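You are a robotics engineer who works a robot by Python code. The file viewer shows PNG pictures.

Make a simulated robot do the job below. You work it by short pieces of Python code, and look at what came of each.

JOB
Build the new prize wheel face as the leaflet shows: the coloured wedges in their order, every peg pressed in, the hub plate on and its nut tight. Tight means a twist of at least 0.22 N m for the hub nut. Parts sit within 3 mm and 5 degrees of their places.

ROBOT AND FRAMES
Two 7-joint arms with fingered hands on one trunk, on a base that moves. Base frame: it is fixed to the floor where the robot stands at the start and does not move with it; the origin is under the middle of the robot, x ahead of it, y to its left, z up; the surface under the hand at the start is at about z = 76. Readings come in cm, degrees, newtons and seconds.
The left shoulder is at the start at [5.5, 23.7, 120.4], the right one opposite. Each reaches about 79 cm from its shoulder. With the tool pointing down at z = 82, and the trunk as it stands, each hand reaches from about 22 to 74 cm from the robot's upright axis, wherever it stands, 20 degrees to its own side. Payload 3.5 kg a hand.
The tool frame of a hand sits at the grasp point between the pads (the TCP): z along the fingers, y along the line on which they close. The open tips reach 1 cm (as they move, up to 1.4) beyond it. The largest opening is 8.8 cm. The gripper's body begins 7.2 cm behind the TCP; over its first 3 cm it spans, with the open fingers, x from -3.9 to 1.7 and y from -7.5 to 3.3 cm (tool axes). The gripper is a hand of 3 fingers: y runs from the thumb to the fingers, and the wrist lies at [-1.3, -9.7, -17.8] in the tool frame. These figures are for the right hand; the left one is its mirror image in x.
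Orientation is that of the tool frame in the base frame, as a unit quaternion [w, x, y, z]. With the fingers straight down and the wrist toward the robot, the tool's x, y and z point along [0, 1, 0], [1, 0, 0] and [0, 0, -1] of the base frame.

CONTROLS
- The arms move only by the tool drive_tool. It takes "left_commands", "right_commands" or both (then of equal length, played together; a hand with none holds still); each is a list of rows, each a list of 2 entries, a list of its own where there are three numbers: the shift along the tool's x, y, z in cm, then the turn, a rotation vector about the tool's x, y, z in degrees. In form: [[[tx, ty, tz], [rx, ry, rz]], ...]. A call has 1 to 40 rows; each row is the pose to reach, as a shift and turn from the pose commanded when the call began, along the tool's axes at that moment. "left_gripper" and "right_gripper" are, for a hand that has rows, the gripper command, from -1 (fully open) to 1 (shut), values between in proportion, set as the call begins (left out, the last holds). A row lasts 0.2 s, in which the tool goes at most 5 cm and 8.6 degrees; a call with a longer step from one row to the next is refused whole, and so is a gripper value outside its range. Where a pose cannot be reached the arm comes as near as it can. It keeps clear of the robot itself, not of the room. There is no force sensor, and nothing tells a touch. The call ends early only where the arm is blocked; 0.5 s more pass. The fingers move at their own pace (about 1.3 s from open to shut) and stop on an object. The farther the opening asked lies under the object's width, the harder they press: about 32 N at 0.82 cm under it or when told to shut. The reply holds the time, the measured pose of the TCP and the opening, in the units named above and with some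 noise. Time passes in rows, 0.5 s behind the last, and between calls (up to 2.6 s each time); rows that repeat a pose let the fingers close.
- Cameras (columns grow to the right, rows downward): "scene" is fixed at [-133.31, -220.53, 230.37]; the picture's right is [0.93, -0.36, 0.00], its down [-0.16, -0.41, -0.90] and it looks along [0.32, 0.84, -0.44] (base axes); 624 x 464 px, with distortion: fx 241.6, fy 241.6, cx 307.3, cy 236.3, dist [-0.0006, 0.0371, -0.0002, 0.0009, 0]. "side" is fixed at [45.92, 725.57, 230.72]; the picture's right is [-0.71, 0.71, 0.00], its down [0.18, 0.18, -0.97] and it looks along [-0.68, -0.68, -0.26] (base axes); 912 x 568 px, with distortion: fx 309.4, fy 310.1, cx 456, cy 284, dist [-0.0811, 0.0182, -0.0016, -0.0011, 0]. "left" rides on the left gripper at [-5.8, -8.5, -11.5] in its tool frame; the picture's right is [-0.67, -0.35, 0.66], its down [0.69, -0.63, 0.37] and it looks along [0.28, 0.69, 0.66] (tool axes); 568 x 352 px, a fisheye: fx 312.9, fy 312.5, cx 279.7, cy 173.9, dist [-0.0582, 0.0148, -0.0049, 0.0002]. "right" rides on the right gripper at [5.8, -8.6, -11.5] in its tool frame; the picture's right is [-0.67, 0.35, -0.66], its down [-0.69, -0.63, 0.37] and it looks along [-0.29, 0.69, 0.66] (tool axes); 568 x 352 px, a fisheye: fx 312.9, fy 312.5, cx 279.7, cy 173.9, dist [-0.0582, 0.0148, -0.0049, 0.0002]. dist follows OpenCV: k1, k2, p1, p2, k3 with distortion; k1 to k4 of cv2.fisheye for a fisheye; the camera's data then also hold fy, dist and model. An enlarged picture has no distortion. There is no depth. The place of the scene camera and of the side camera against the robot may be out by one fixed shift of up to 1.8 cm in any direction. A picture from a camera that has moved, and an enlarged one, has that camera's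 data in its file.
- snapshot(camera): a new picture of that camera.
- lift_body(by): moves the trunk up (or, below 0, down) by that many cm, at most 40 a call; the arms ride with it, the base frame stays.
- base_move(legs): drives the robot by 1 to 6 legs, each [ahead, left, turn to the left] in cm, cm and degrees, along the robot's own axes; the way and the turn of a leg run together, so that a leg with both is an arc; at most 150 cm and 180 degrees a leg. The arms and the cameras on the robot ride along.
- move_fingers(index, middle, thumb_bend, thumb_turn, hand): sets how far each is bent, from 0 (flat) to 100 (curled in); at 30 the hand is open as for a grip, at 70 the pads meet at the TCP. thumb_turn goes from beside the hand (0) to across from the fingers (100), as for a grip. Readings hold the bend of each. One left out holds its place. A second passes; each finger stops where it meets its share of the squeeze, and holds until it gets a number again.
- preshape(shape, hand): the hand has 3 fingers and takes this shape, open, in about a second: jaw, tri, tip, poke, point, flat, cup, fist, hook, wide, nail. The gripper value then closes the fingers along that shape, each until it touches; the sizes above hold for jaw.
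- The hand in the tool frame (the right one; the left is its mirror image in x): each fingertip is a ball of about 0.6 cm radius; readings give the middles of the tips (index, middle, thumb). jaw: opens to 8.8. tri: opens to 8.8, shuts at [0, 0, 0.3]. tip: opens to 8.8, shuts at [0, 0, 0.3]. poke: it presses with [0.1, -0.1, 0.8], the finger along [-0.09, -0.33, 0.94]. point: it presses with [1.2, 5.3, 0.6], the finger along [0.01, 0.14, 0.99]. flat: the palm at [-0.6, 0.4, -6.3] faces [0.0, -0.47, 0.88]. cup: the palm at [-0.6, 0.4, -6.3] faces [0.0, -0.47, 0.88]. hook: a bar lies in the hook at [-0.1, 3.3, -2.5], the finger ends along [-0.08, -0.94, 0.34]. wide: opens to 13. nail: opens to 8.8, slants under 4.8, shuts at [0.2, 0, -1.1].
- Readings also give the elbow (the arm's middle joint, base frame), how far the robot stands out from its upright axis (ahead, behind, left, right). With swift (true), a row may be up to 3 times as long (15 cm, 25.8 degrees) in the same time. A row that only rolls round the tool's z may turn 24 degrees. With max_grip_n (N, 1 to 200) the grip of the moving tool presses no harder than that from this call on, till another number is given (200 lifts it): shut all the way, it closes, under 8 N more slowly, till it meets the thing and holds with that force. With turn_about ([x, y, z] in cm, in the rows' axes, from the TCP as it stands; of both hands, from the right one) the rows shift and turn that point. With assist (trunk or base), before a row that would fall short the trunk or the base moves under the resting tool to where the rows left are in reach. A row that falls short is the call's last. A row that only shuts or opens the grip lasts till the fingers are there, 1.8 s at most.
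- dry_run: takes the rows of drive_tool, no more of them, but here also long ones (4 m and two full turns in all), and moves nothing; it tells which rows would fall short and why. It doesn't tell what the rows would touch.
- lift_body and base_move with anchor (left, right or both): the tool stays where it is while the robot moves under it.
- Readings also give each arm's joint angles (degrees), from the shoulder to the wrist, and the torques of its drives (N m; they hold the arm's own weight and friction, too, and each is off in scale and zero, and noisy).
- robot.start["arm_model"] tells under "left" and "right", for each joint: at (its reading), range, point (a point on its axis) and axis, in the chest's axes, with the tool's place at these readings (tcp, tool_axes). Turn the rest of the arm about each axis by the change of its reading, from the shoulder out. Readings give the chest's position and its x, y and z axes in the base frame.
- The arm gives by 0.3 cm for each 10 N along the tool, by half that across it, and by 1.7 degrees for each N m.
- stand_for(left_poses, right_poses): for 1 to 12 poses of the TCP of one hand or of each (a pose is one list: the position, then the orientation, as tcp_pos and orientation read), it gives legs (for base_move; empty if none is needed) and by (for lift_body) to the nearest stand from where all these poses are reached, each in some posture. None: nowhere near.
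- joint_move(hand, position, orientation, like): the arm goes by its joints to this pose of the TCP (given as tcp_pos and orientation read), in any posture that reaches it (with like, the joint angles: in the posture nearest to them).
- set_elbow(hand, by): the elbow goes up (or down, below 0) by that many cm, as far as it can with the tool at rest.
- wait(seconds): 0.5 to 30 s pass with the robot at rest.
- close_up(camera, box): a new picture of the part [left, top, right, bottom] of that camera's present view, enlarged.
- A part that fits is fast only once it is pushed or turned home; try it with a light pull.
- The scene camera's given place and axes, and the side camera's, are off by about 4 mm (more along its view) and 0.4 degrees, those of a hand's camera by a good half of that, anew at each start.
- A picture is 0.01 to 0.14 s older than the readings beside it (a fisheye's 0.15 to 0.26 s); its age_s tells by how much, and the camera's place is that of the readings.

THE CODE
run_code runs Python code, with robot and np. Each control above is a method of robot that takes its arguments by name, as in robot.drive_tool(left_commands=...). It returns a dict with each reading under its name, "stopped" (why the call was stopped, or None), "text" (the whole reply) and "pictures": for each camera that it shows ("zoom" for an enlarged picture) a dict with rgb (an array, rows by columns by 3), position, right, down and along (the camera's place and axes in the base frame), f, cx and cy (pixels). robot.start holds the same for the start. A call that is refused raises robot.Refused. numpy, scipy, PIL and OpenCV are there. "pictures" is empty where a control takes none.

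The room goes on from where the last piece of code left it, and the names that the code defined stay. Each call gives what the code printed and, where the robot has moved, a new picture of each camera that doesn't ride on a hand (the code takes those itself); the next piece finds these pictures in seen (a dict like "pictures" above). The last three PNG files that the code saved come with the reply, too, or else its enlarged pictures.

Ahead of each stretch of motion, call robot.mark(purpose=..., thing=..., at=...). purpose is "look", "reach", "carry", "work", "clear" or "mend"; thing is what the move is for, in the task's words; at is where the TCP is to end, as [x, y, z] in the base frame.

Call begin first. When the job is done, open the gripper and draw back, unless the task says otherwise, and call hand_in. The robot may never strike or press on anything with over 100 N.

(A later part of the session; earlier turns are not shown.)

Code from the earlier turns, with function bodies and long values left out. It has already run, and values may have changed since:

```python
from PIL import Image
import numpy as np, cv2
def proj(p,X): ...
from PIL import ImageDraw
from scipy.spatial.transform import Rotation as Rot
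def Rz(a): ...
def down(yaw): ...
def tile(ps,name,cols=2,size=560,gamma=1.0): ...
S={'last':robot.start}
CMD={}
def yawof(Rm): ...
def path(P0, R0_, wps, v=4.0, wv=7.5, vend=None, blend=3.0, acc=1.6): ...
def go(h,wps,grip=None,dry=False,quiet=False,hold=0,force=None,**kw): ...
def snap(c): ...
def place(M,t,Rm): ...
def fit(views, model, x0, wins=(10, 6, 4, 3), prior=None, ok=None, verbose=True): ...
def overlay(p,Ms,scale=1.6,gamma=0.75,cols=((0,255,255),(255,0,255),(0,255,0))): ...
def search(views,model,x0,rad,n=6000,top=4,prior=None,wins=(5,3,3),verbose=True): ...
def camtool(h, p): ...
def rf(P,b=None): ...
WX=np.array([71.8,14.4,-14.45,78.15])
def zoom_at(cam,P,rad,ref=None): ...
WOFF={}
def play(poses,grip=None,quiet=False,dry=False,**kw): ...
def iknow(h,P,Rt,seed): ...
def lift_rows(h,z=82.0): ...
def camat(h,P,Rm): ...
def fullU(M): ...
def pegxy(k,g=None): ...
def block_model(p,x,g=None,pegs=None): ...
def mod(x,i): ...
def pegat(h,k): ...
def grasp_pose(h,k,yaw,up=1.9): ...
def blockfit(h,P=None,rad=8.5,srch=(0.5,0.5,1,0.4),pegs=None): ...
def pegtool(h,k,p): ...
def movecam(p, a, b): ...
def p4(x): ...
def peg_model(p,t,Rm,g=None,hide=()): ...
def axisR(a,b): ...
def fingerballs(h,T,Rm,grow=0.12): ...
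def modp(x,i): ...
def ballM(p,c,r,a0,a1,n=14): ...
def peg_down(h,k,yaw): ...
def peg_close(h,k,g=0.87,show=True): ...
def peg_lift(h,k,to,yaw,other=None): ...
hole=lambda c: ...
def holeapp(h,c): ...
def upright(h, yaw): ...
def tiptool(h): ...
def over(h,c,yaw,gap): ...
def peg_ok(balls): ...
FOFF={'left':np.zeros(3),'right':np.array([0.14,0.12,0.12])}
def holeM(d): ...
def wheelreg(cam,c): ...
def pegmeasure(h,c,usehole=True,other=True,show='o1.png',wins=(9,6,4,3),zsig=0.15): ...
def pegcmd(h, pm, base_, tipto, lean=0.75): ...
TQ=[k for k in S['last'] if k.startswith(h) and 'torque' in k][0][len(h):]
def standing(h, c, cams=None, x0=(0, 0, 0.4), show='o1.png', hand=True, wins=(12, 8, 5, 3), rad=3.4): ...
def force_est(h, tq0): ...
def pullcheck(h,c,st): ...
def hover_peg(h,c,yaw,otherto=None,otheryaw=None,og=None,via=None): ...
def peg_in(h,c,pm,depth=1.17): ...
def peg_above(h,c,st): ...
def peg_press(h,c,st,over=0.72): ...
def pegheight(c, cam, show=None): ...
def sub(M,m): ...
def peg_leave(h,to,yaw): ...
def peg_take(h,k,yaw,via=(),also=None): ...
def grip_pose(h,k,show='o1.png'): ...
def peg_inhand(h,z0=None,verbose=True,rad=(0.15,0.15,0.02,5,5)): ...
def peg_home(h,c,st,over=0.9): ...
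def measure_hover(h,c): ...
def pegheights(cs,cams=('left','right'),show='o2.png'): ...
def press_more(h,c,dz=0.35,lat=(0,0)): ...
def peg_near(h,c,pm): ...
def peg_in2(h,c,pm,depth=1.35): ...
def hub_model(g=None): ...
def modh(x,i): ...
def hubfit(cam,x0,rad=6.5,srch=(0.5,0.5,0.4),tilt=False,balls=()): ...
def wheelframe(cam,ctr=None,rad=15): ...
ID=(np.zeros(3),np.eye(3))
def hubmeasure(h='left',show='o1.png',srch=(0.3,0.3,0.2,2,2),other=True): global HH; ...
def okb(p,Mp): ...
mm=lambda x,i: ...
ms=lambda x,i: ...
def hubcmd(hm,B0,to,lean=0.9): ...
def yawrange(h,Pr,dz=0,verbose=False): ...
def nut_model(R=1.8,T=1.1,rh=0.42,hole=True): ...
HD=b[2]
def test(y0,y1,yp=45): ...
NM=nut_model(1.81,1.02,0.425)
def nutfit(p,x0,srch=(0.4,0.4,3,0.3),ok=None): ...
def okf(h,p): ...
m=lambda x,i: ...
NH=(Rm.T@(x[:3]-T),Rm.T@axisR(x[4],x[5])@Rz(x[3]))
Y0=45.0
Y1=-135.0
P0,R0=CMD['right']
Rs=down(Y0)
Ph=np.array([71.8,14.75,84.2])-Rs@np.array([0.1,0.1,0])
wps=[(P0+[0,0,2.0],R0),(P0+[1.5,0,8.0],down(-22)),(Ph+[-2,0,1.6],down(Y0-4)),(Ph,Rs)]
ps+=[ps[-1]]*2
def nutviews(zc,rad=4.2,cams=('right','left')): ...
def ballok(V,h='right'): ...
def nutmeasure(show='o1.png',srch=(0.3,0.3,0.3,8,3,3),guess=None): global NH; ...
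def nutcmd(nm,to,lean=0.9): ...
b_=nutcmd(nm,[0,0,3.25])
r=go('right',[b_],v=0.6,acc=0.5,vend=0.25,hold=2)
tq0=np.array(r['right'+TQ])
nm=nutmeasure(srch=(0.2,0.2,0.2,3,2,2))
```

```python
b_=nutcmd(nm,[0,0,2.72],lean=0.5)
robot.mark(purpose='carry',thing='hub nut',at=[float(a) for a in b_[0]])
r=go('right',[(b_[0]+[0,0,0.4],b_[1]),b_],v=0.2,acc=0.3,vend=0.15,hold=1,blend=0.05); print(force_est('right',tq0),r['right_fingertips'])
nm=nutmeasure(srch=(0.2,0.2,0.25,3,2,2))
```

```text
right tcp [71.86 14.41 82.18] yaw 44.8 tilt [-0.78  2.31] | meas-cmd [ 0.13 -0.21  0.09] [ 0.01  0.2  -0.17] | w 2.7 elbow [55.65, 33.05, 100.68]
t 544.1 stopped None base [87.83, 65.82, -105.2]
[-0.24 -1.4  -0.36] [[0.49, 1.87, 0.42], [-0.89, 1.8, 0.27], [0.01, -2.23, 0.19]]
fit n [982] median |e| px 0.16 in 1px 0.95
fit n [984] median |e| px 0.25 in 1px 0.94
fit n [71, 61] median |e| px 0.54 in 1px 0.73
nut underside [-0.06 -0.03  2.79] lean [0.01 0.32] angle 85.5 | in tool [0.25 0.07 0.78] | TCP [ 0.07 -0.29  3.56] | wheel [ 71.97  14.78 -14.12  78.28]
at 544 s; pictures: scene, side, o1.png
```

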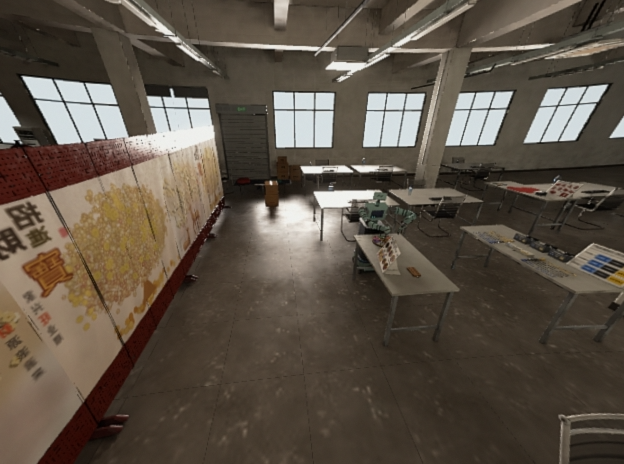

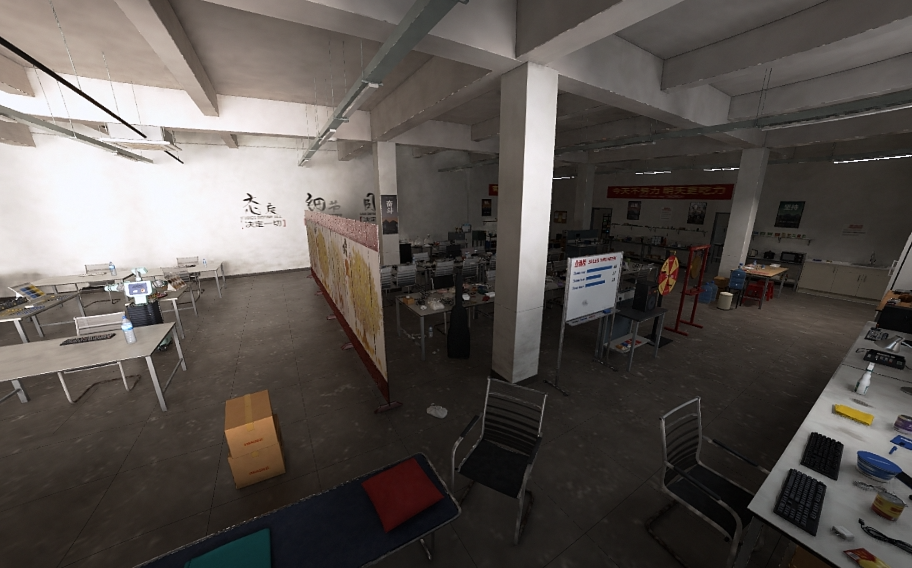

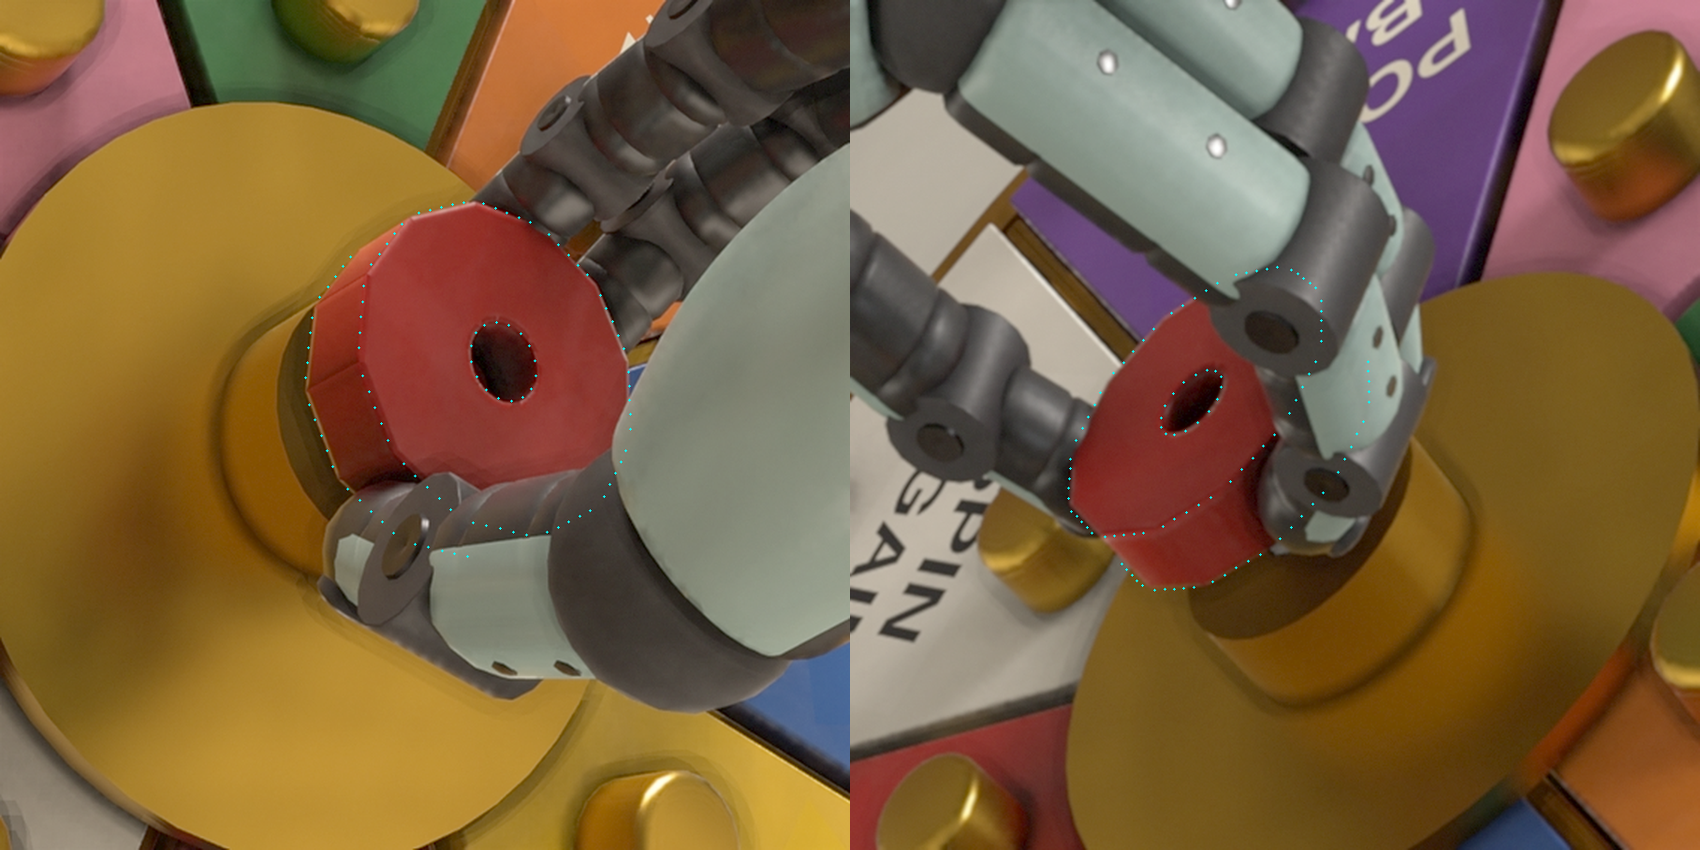

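```python
P,Rm=CMD['right']; b_=(P+[0.03,0.02,-0.35],Rm)
robot.mark(purpose='carry',thing='hub nut',at=[float(a) for a in b_[0]])
r=go('right',[b_],v=0.2,acc=0.3,vend=0.15,hold=1,blend=0.05); print(force_est('right',tq0),r['right_fingertips'])
nm=nutmeasure(srch=(0.2,0.2,0.25,3,2,2))
```

```text
right tcp [71.88 14.59 82.11] yaw 44.8 tilt [-0.67  2.27] | meas-cmd [ 0.12 -0.05  0.37] [-0.04  0.09 -0.17] | w 2.75 elbow [55.14, 33.07, 101.11]
t 544.9 stopped None base [87.83, 65.82, -105.2]
[-0.86 -0.6   6.45] [[0.45, 1.94, 0.25], [-0.96, 1.74, 0.34], [-0.08, -2.25, 0.1]]
fit n [992] median |e| px 0.17 in 1px 0.96
fit n [966] median |e| px 0.26 in 1px 0.93
fit n [72, 58] median |e| px 0.30 in 1px 0.90
nut underside [-0.01 -0.04  2.69] lean [-0.6   0.07] angle 85.2 | in tool [0.23 0.07 0.74] | TCP [ 0.11 -0.28  3.42] | wheel [ 71.98  14.8  -14.11  78.28]
at 545 s; pictures: scene, side, o1.png
```

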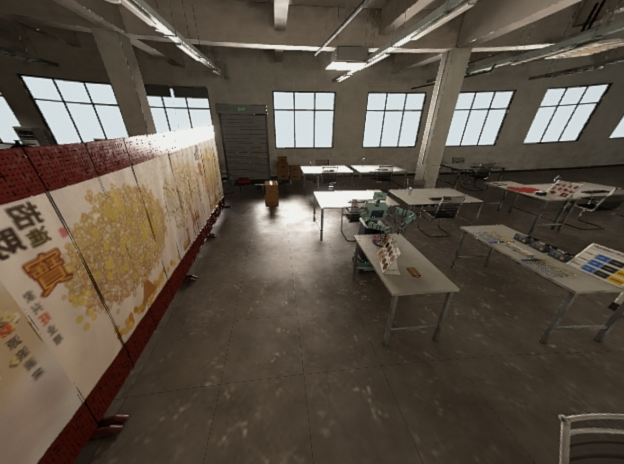

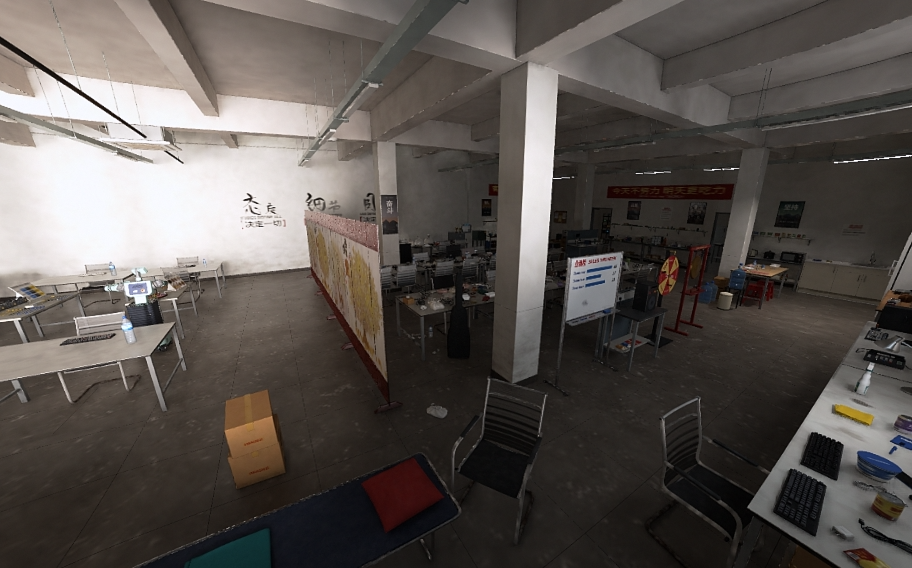

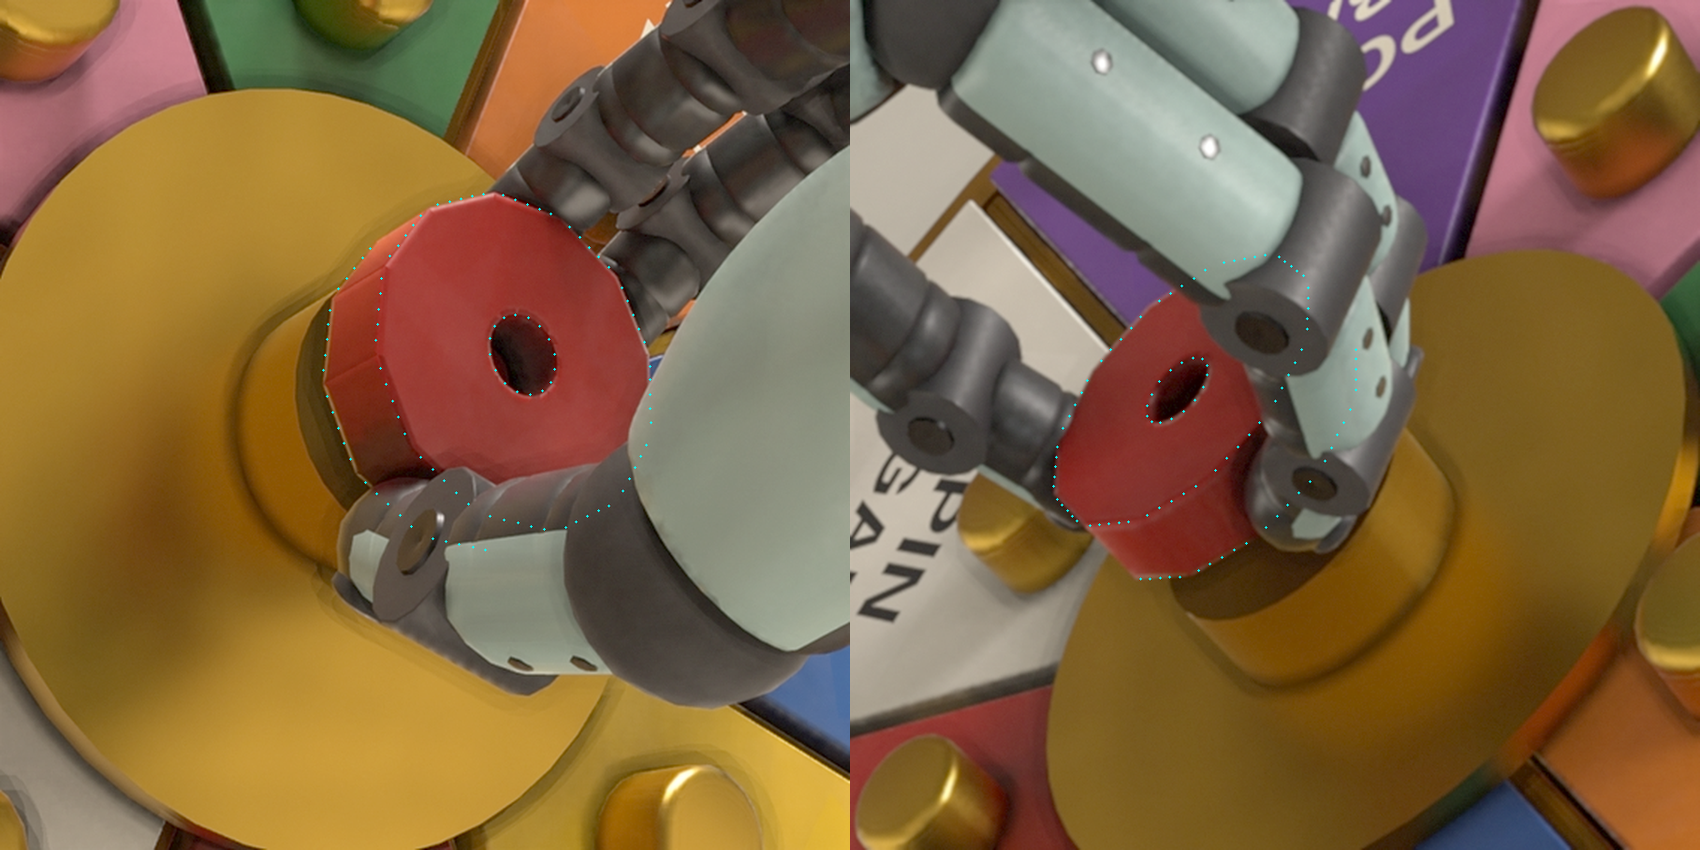

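```python
def turnrows(P,Rm,ang,dz=0,step=8.0,arm=None,shift=(0,0),ramp=True):
    a=Rm@(NH[0]-FOFF['right']) if arm is None else Rm@arm; C=P+a
    n=int(np.ceil(abs(ang)/step)); w=np.ones(n+(1 if ramp else 0))
    if ramp: w[0]=w[-1]=0.5
    s=np.cumsum(w)/w.sum()
    return [(C+np.array([shift[0],shift[1],dz])*f-Rz(ang*f)@a,Rz(ang*f)@Rm) for f in s]
LOG=[]
def log(nm,tag): LOG.append(dict(tag=tag,tip=nm['tip'],ang=nm['ang'],T=nm['T'],cmd=nm['cmd'],W=nm['W'],NH=NH,meas=np.array(S['last']['right_tcp_pos']),q=S['last']['right_joint angles'],tq=S['last']['right'+TQ]))
log(nm,'start')
ps=turnrows(*CMD['right'],-90,dz=0.0); ps+=[ps[-1]]
play({'right':ps},dry=True)
robot.mark(purpose='work',thing='hub nut',at=[float(a) for a in ps[-1][0]])
r=play({'right':ps}); print(r['right_joint angles'],r['right'+TQ],r['right_fingertips'])
nm=nutmeasure(srch=(0.25,0.25,0.25,5,2,2)); log(nm,'q1'); print(nm['W'])
```

```text
14 rows: every row is in reach
right tcp [71.71 14.58 82.  ] yaw -45.2 tilt [1.91 0.17] | meas-cmd [ 0.11 -0.01  0.26] [-0.41  0.39 -0.19] | w 2.65 elbow [42.22, 40.49, 99.8]
t 548.0 stopped None base [87.83, 65.83, -105.2]
[76.9, 46.4, -62.7, 100.5, 88.1, -62.2, 26.5] [11.44, 3.73, 3.68, 2.05, 0.36, -0.1, -0.08] [[0.49, 1.99, 0.34], [-1.08, 1.76, 0.41], [-0.05, -2.14, 0.22]]
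fit n [963] median |e| px 0.17 in 1px 0.94
fit n [961] median |e| px 0.25 in 1px 0.94
fit n [64, 77] median |e| px 0.36 in 1px 0.80
nut underside [-0.04 -0.04  2.65] lean [-0.32 -0.88] angle -4.4 | in tool [0.22 0.16 0.75] | TCP [-0.33 -0.09  3.39] | wheel [ 71.96  14.8  -14.13  78.3 ]
{'right': array([ 72.25,  14.51, -15.04,  77.9 ]), 'left': array([ 71.96,  14.8 , -14.13,  78.3 ])}
at 548 s; pictures: scene, side, o1.png
```

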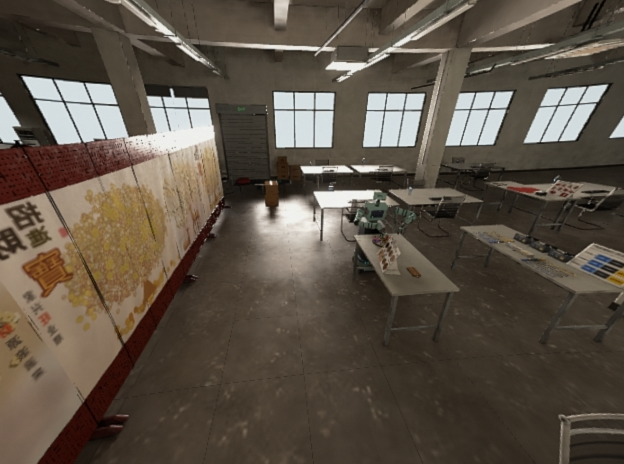

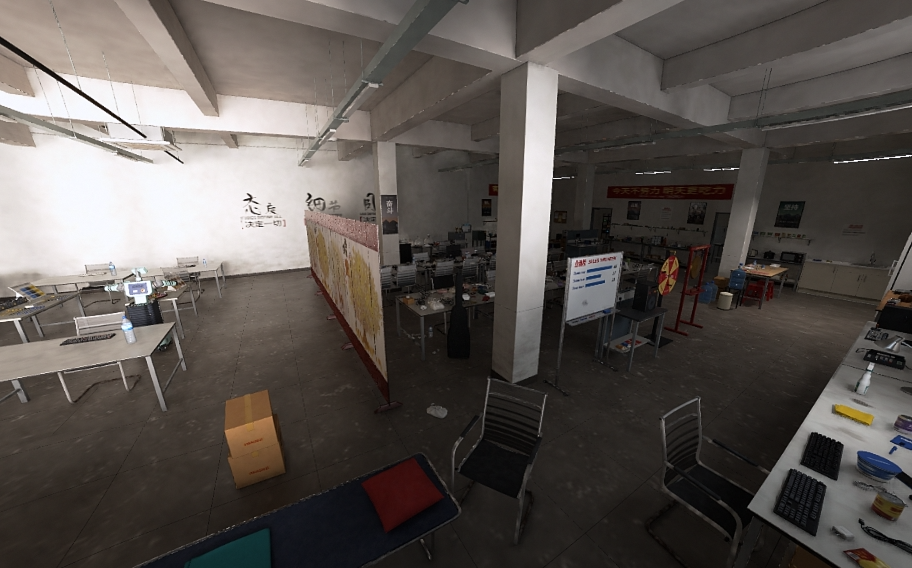

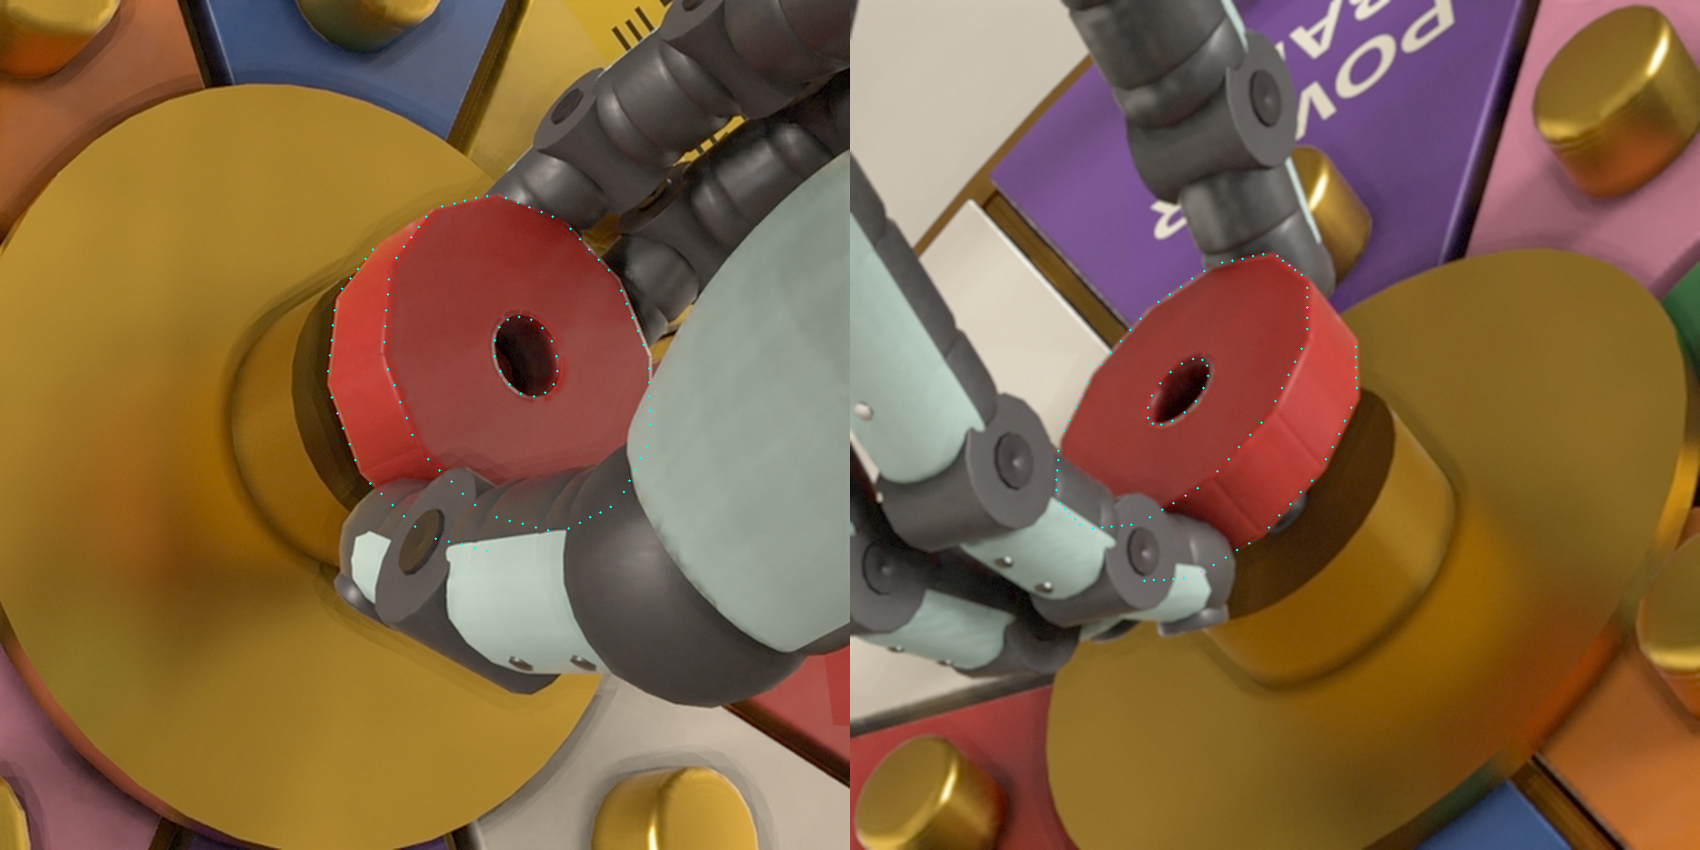

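```python
ps=turnrows(*CMD['right'],-90,dz=-0.04,step=8.3); ps+=[ps[-1]]
play({'right':ps},dry=True)
robot.mark(purpose='work',thing='hub nut',at=[float(a) for a in ps[-1][0]])
r=play({'right':ps}); print(r['right_joint angles'],r['right'+TQ],r['right_fingertips'])
nm=nutmeasure(srch=(0.25,0.25,0.25,5,2,2)); log(nm,'q2'); print(nm['W'])
tile([snap('left')['rgb'],snap('right')['rgb']],'o2.png',size=800)
```

```text
13 rows: every row is in reach
right tcp [71.68 14.63 81.95] yaw -135.2 tilt [ 0.48 -2.43] | meas-cmd [ 0.01 -0.1   0.25] [-0.13  0.1  -0.18] | w 2.65 elbow [51.2, 34.85, 100.7]
t 550.8 stopped None base [87.83, 65.83, -105.2]
[86.7, 29.1, -72.5, 100.2, 89.6, -132.3, 162.5] [13.35, 0.58, 4.84, 1.7, 0.1, 0.26, -0.09] [[0.49, 1.99, 0.34], [-0.91, 1.78, 0.32], [-0.12, -2.11, 0.18]]
fit n [965] median |e| px 0.12 in 1px 0.96
fit n [965] median |e| px 0.24 in 1px 0.92
fit n [73, 77] median |e| px 0.33 in 1px 0.95
nut underside [-0.06 -0.04  2.6 ] lean [ 0.18 -0.19] angle -94.8 | in tool [0.22 0.2  0.74] | TCP [-0.09  0.29  3.33] | wheel [ 71.97  14.79 -14.09  78.3 ]
{'right': array([ 71.79,  14.13, -15.91,  77.96]), 'left': array([ 71.97,  14.79, -14.09,  78.3 ])}
at 551 s; pictures: scene, side, o1.png, o2.png
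```

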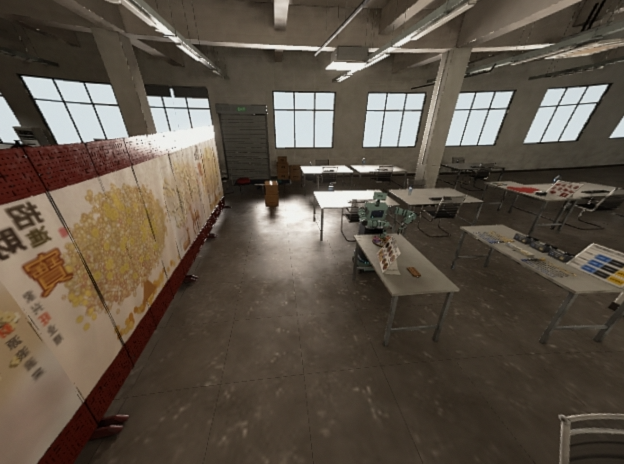

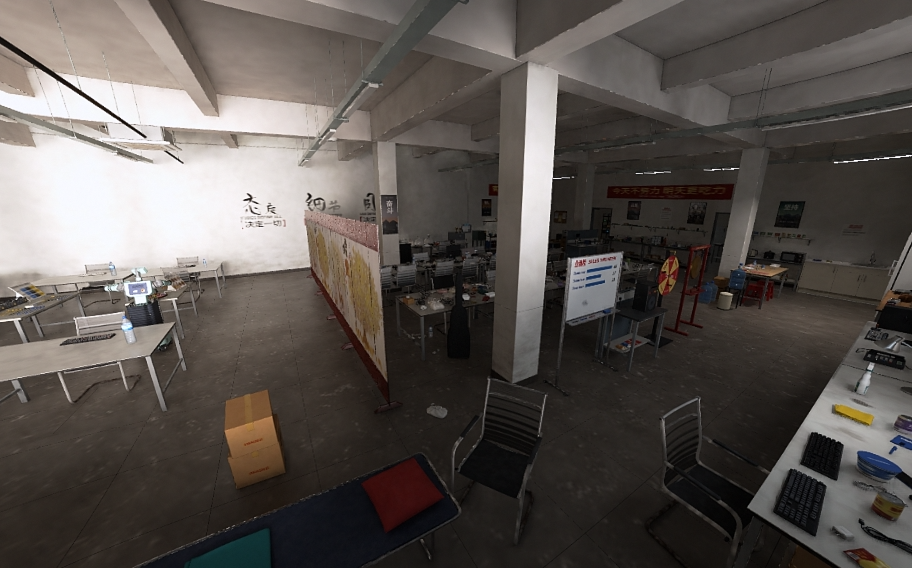

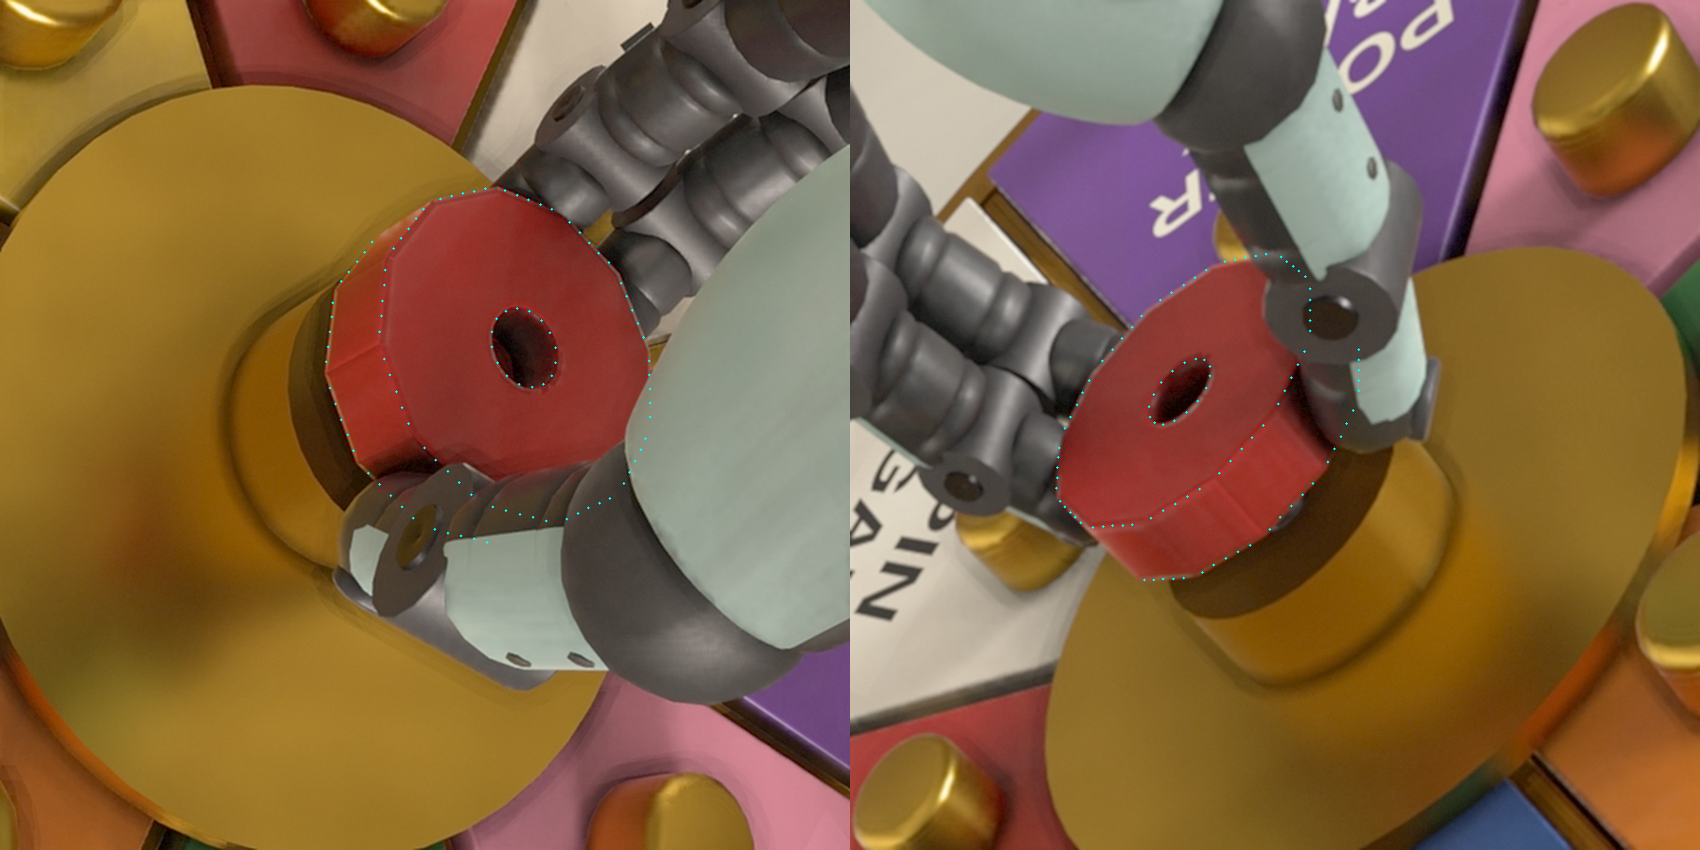

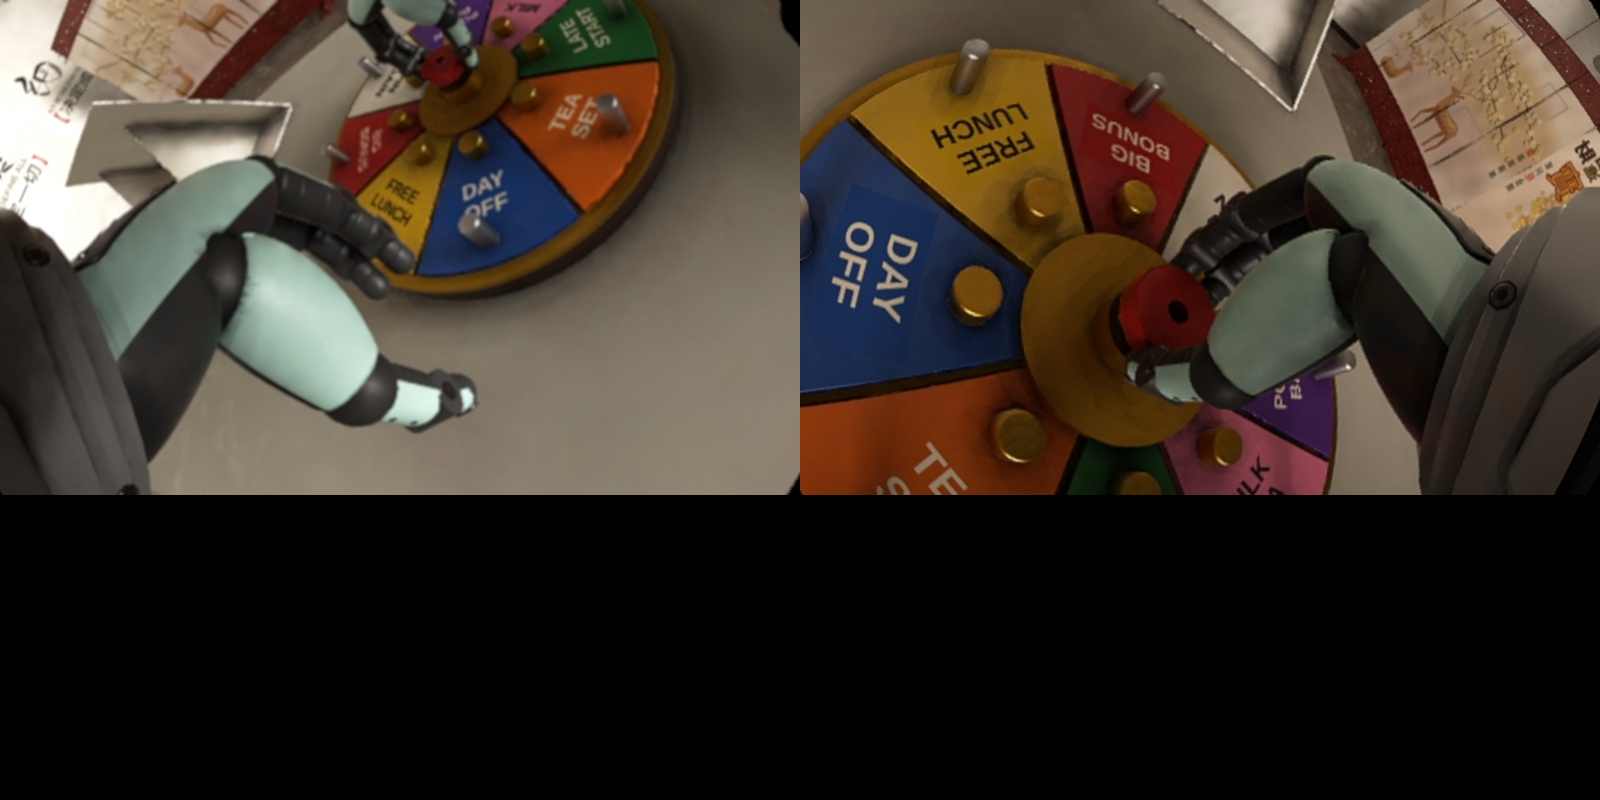

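```python
Cs=[l['cmd'][0]+l['cmd'][1]@(l['NH'][0]-FOFF['right']) for l in LOG]; print(np.round(Cs,2)); CX=np.mean(Cs,0)[:2]; print(CX)
print({c:np.round(hole(c),1) for c in ['blue','yellow','orange']})
W0=np.array([71.85,14.65])
hb,hy=[np.asarray(hole(c))[:2]-WX[:2] for c in('blue','yellow')]; az=np.degrees(np.arctan2(*(hb+hy)[::-1])); print('boundary azimuth',az,'rel',az-HD)
e=np.array([np.cos(np.radians(az)),np.sin(np.radians(az))]); PL=np.r_[W0+12.7*e,79.55]; RL=down(HD-80); print(PL,rf(PL))
pl=snap('left'); I=Image.fromarray(pl['rgb']); 
tips=np.array([[-0.5,1.35,0.9],[0.9,1.35,0.9],[0,-1.35,0.9]])@RL.T+np.r_[PL[:2],79.85]
z_=zoom_at('left',PL,7); I=Image.fromarray(z_['rgb']); d=ImageDraw.Draw(I)
for u,v in proj(z_,tips): d.ellipse([u-4,v-4,u+4,v+4],fill=(255,0,255))
tile([I],'o1.png',size=700)
psL=path(*CMD['left'],[(PL+[0.5,0,4.5],RL),(PL+[0,0,1.2],RL)],v=2.2,acc=1.0,vend=0.6,blend=1.5)+[(PL+[0,0,z],RL) for z in(0.75,0.4,0.15,0)]
print(len(psL),[np.round(p[0],1).tolist() for p in psL]); play({'left':psL},dry=True)
```

```text
[[71.65 14.69 81.12]
 [71.71 14.63 81.11]
 [71.68 14.6  81.08]]
[71.68 14.64]
{'blue': array([84.9, 11. , 79. ]), 'yellow': array([78.7,  2.8, 79. ]), 'orange': array([83.4, 21.3, 79. ])}
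boundary azimuth -36.94999999999998 rel 68.05000000000001
[82.    7.02 79.55] [58.29  9.79 79.55]
12 [[91.2, 10.2, 87.5], [89.4, 9.5, 86.8], [87.5, 8.8, 86.1], [85.6, 8.1, 85.3], [83.7, 7.5, 84.5], [82.5, 7.1, 83.2], [82.1, 7.0, 81.7], [82.0, 7.0, 80.8], [82.0, 7.0, 80.3], [82.0, 7.0, 80.0], [82.0, 7.0, 79.7], [82.0, 7.0, 79.6]]
12 rows: every row is in reach
at 551 s; pictures: scene, side, o1.png
```

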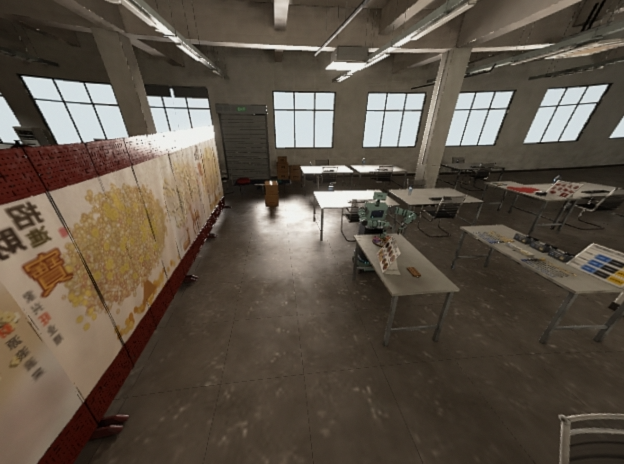

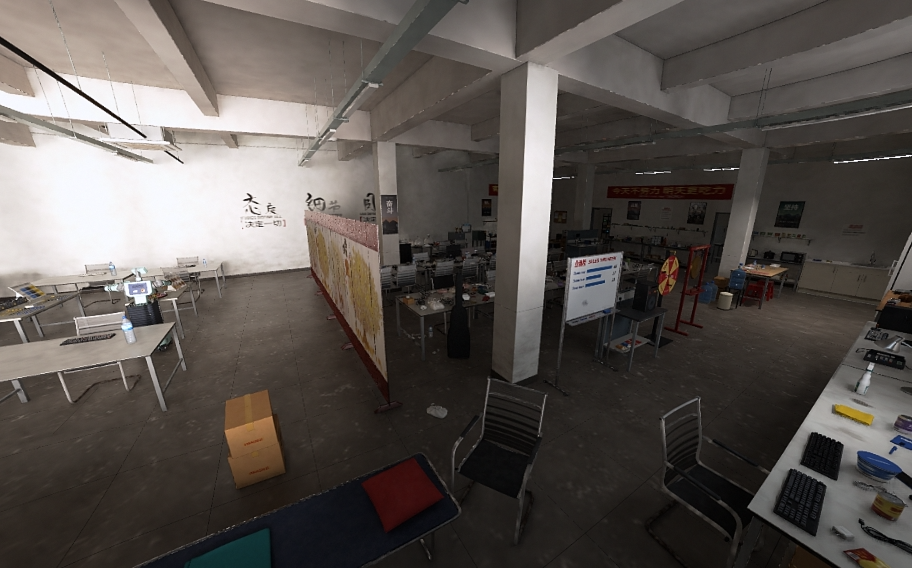

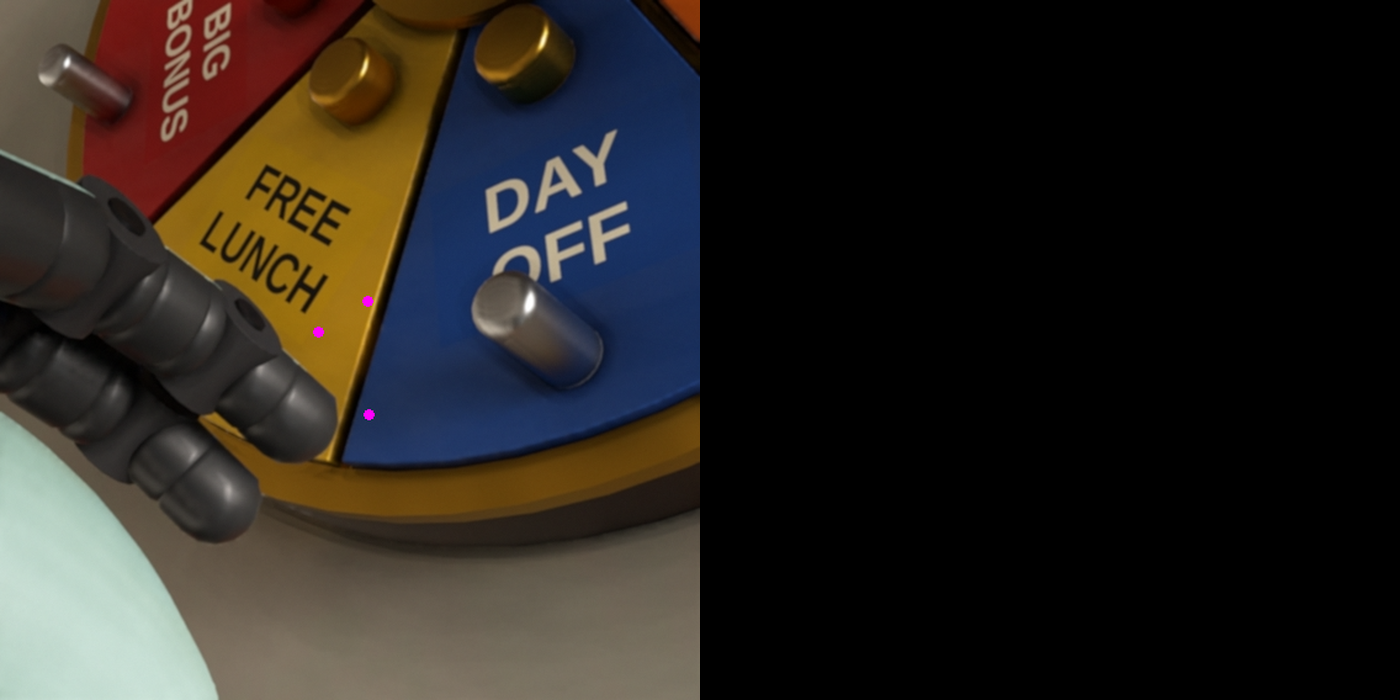

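```python
PL=np.r_[W0+13.0*e,79.55]
psL=[CMD['left']]+path(*CMD['left'],[(PL+[0.5,0,4.5],RL),(PL+[0,0,1.2],RL)],v=2.2,acc=1.0,vend=0.6,blend=1.5)+[(PL+[0,0,z],RL) for z in(0.75,0.4,0.15,0)]
def zcmd(zu): return 78.55+zu+0.88
def roll(y0,y1,z0,z1,step):
    n=int(np.ceil(abs(y1-y0)/step-1e-6)); w=np.ones(n+1); w[0]=w[-1]=0.5; s=np.cumsum(w)/w.sum()
    return [(np.r_[CX,z0+(z1-z0)*f],down(y0+(y1-y0)*f)) for f in s]
psR=[CMD['right'],(np.r_[CX,zcmd(2.6)],down(Y1+6))]+roll(Y1+6,Y0,zcmd(2.6),zcmd(2.6),22)
play({'right':psR,'left':psL},dry=True)
tqL=np.array(S['last']['left'+TQ])
robot.mark(purpose='reach',thing='hub nut (new hold; the left hand steadies the wheel)',at=[float(a) for a in psR[-1][0]])
r=play({'right':psR,'left':psL},grip={'right':-0.12,'left':0.66}); print(r['right_joint angles'],r['left_fingertips'],r['right_fingertips'])
NA=np.eye(3)
def nutfixed(zu,ang,show='o1.png',srch=(0.1,0.1,0.25,15)):
    V,Wn=nutviews(zu+0.5); ok,T,Rm=ballok(V)
    m=lambda x,i:place(NM,x[:3],Rz(x[3]))
    x=search(V,m,[0,0,zu,ang],srch,n=3000,verbose=False); x=fit(V,m,x,wins=(4,3,2.5),ok=ok)
    print('nut',x[:3],'angle %.1f (mod 30: %.1f)'%(x[3],x[3]%30),'| in tool',Rm.T@(x[:3]-T),'| hand yaw %.1f'%yawof(Rm),'| wheel',Wn['left'])
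    if show: tile([overlay(v,m(x,i),gamma=0.6) for i,v in enumerate(V)],show,size=850)
    return dict(x=x,T=T,Rm=Rm,W=Wn,V=V)
nf=nutfixed(2.6,-94.8)
tile([snap('left')['rgb'],snap('right')['rgb']],'o2.png',size=800)
```

```text
13 rows: right hand would fall short: row 11, 12, 13 (row 11: the arm would meet the robot's body; short by 0.0 cm and 144.0 degrees; another posture of the arm reaches the last pose; with assist the robot looks for a place from which the rows are in reach)
right tcp [71.84 14.62 82.26] yaw 45.1 tilt [-0.24 -0.27] | meas-cmd [ 0.16 -0.02  0.23] [-0.27  0.24  0.08] | w 4.83 elbow [54.46, 33.46, 101.04]
left tcp [82.49  6.78 79.74] yaw 175.1 tilt [-0.25 -0.07] | meas-cmd [ 0.25 -0.06  0.19] [-0.07  0.25  0.06] | w 1.5 elbow [115.48, 22.13, 97.86]
t 554.6 stopped None base [87.83, 65.83, -105.2]
[87.9, 22.5, -59.5, 52.0, 150.4, -123.6, -59.5] [[-0.5, 1.33, 0.27], [0.96, 1.31, 0.28], [0.1, -1.33, 0.27]] [[0.52, 2.97, 0.34], [-0.97, 3.06, 0.36], [-0.04, -3.06, 0.22]]
fit n [969] median |e| px 0.18 in 1px 0.94
fit n [802] median |e| px 0.25 in 1px 0.94
fit n [72, 94] median |e| px 0.53 in 1px 0.72
nut [-0.    0.02  2.63] angle -95.2 (mod 30: 24.8) | in tool [0.2  0.13 0.8 ] | hand yaw 45.1 | wheel [ 72.08  14.59 -13.89  78.17]
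at 555 s; pictures: scene, side, o1.png, o2.png
```

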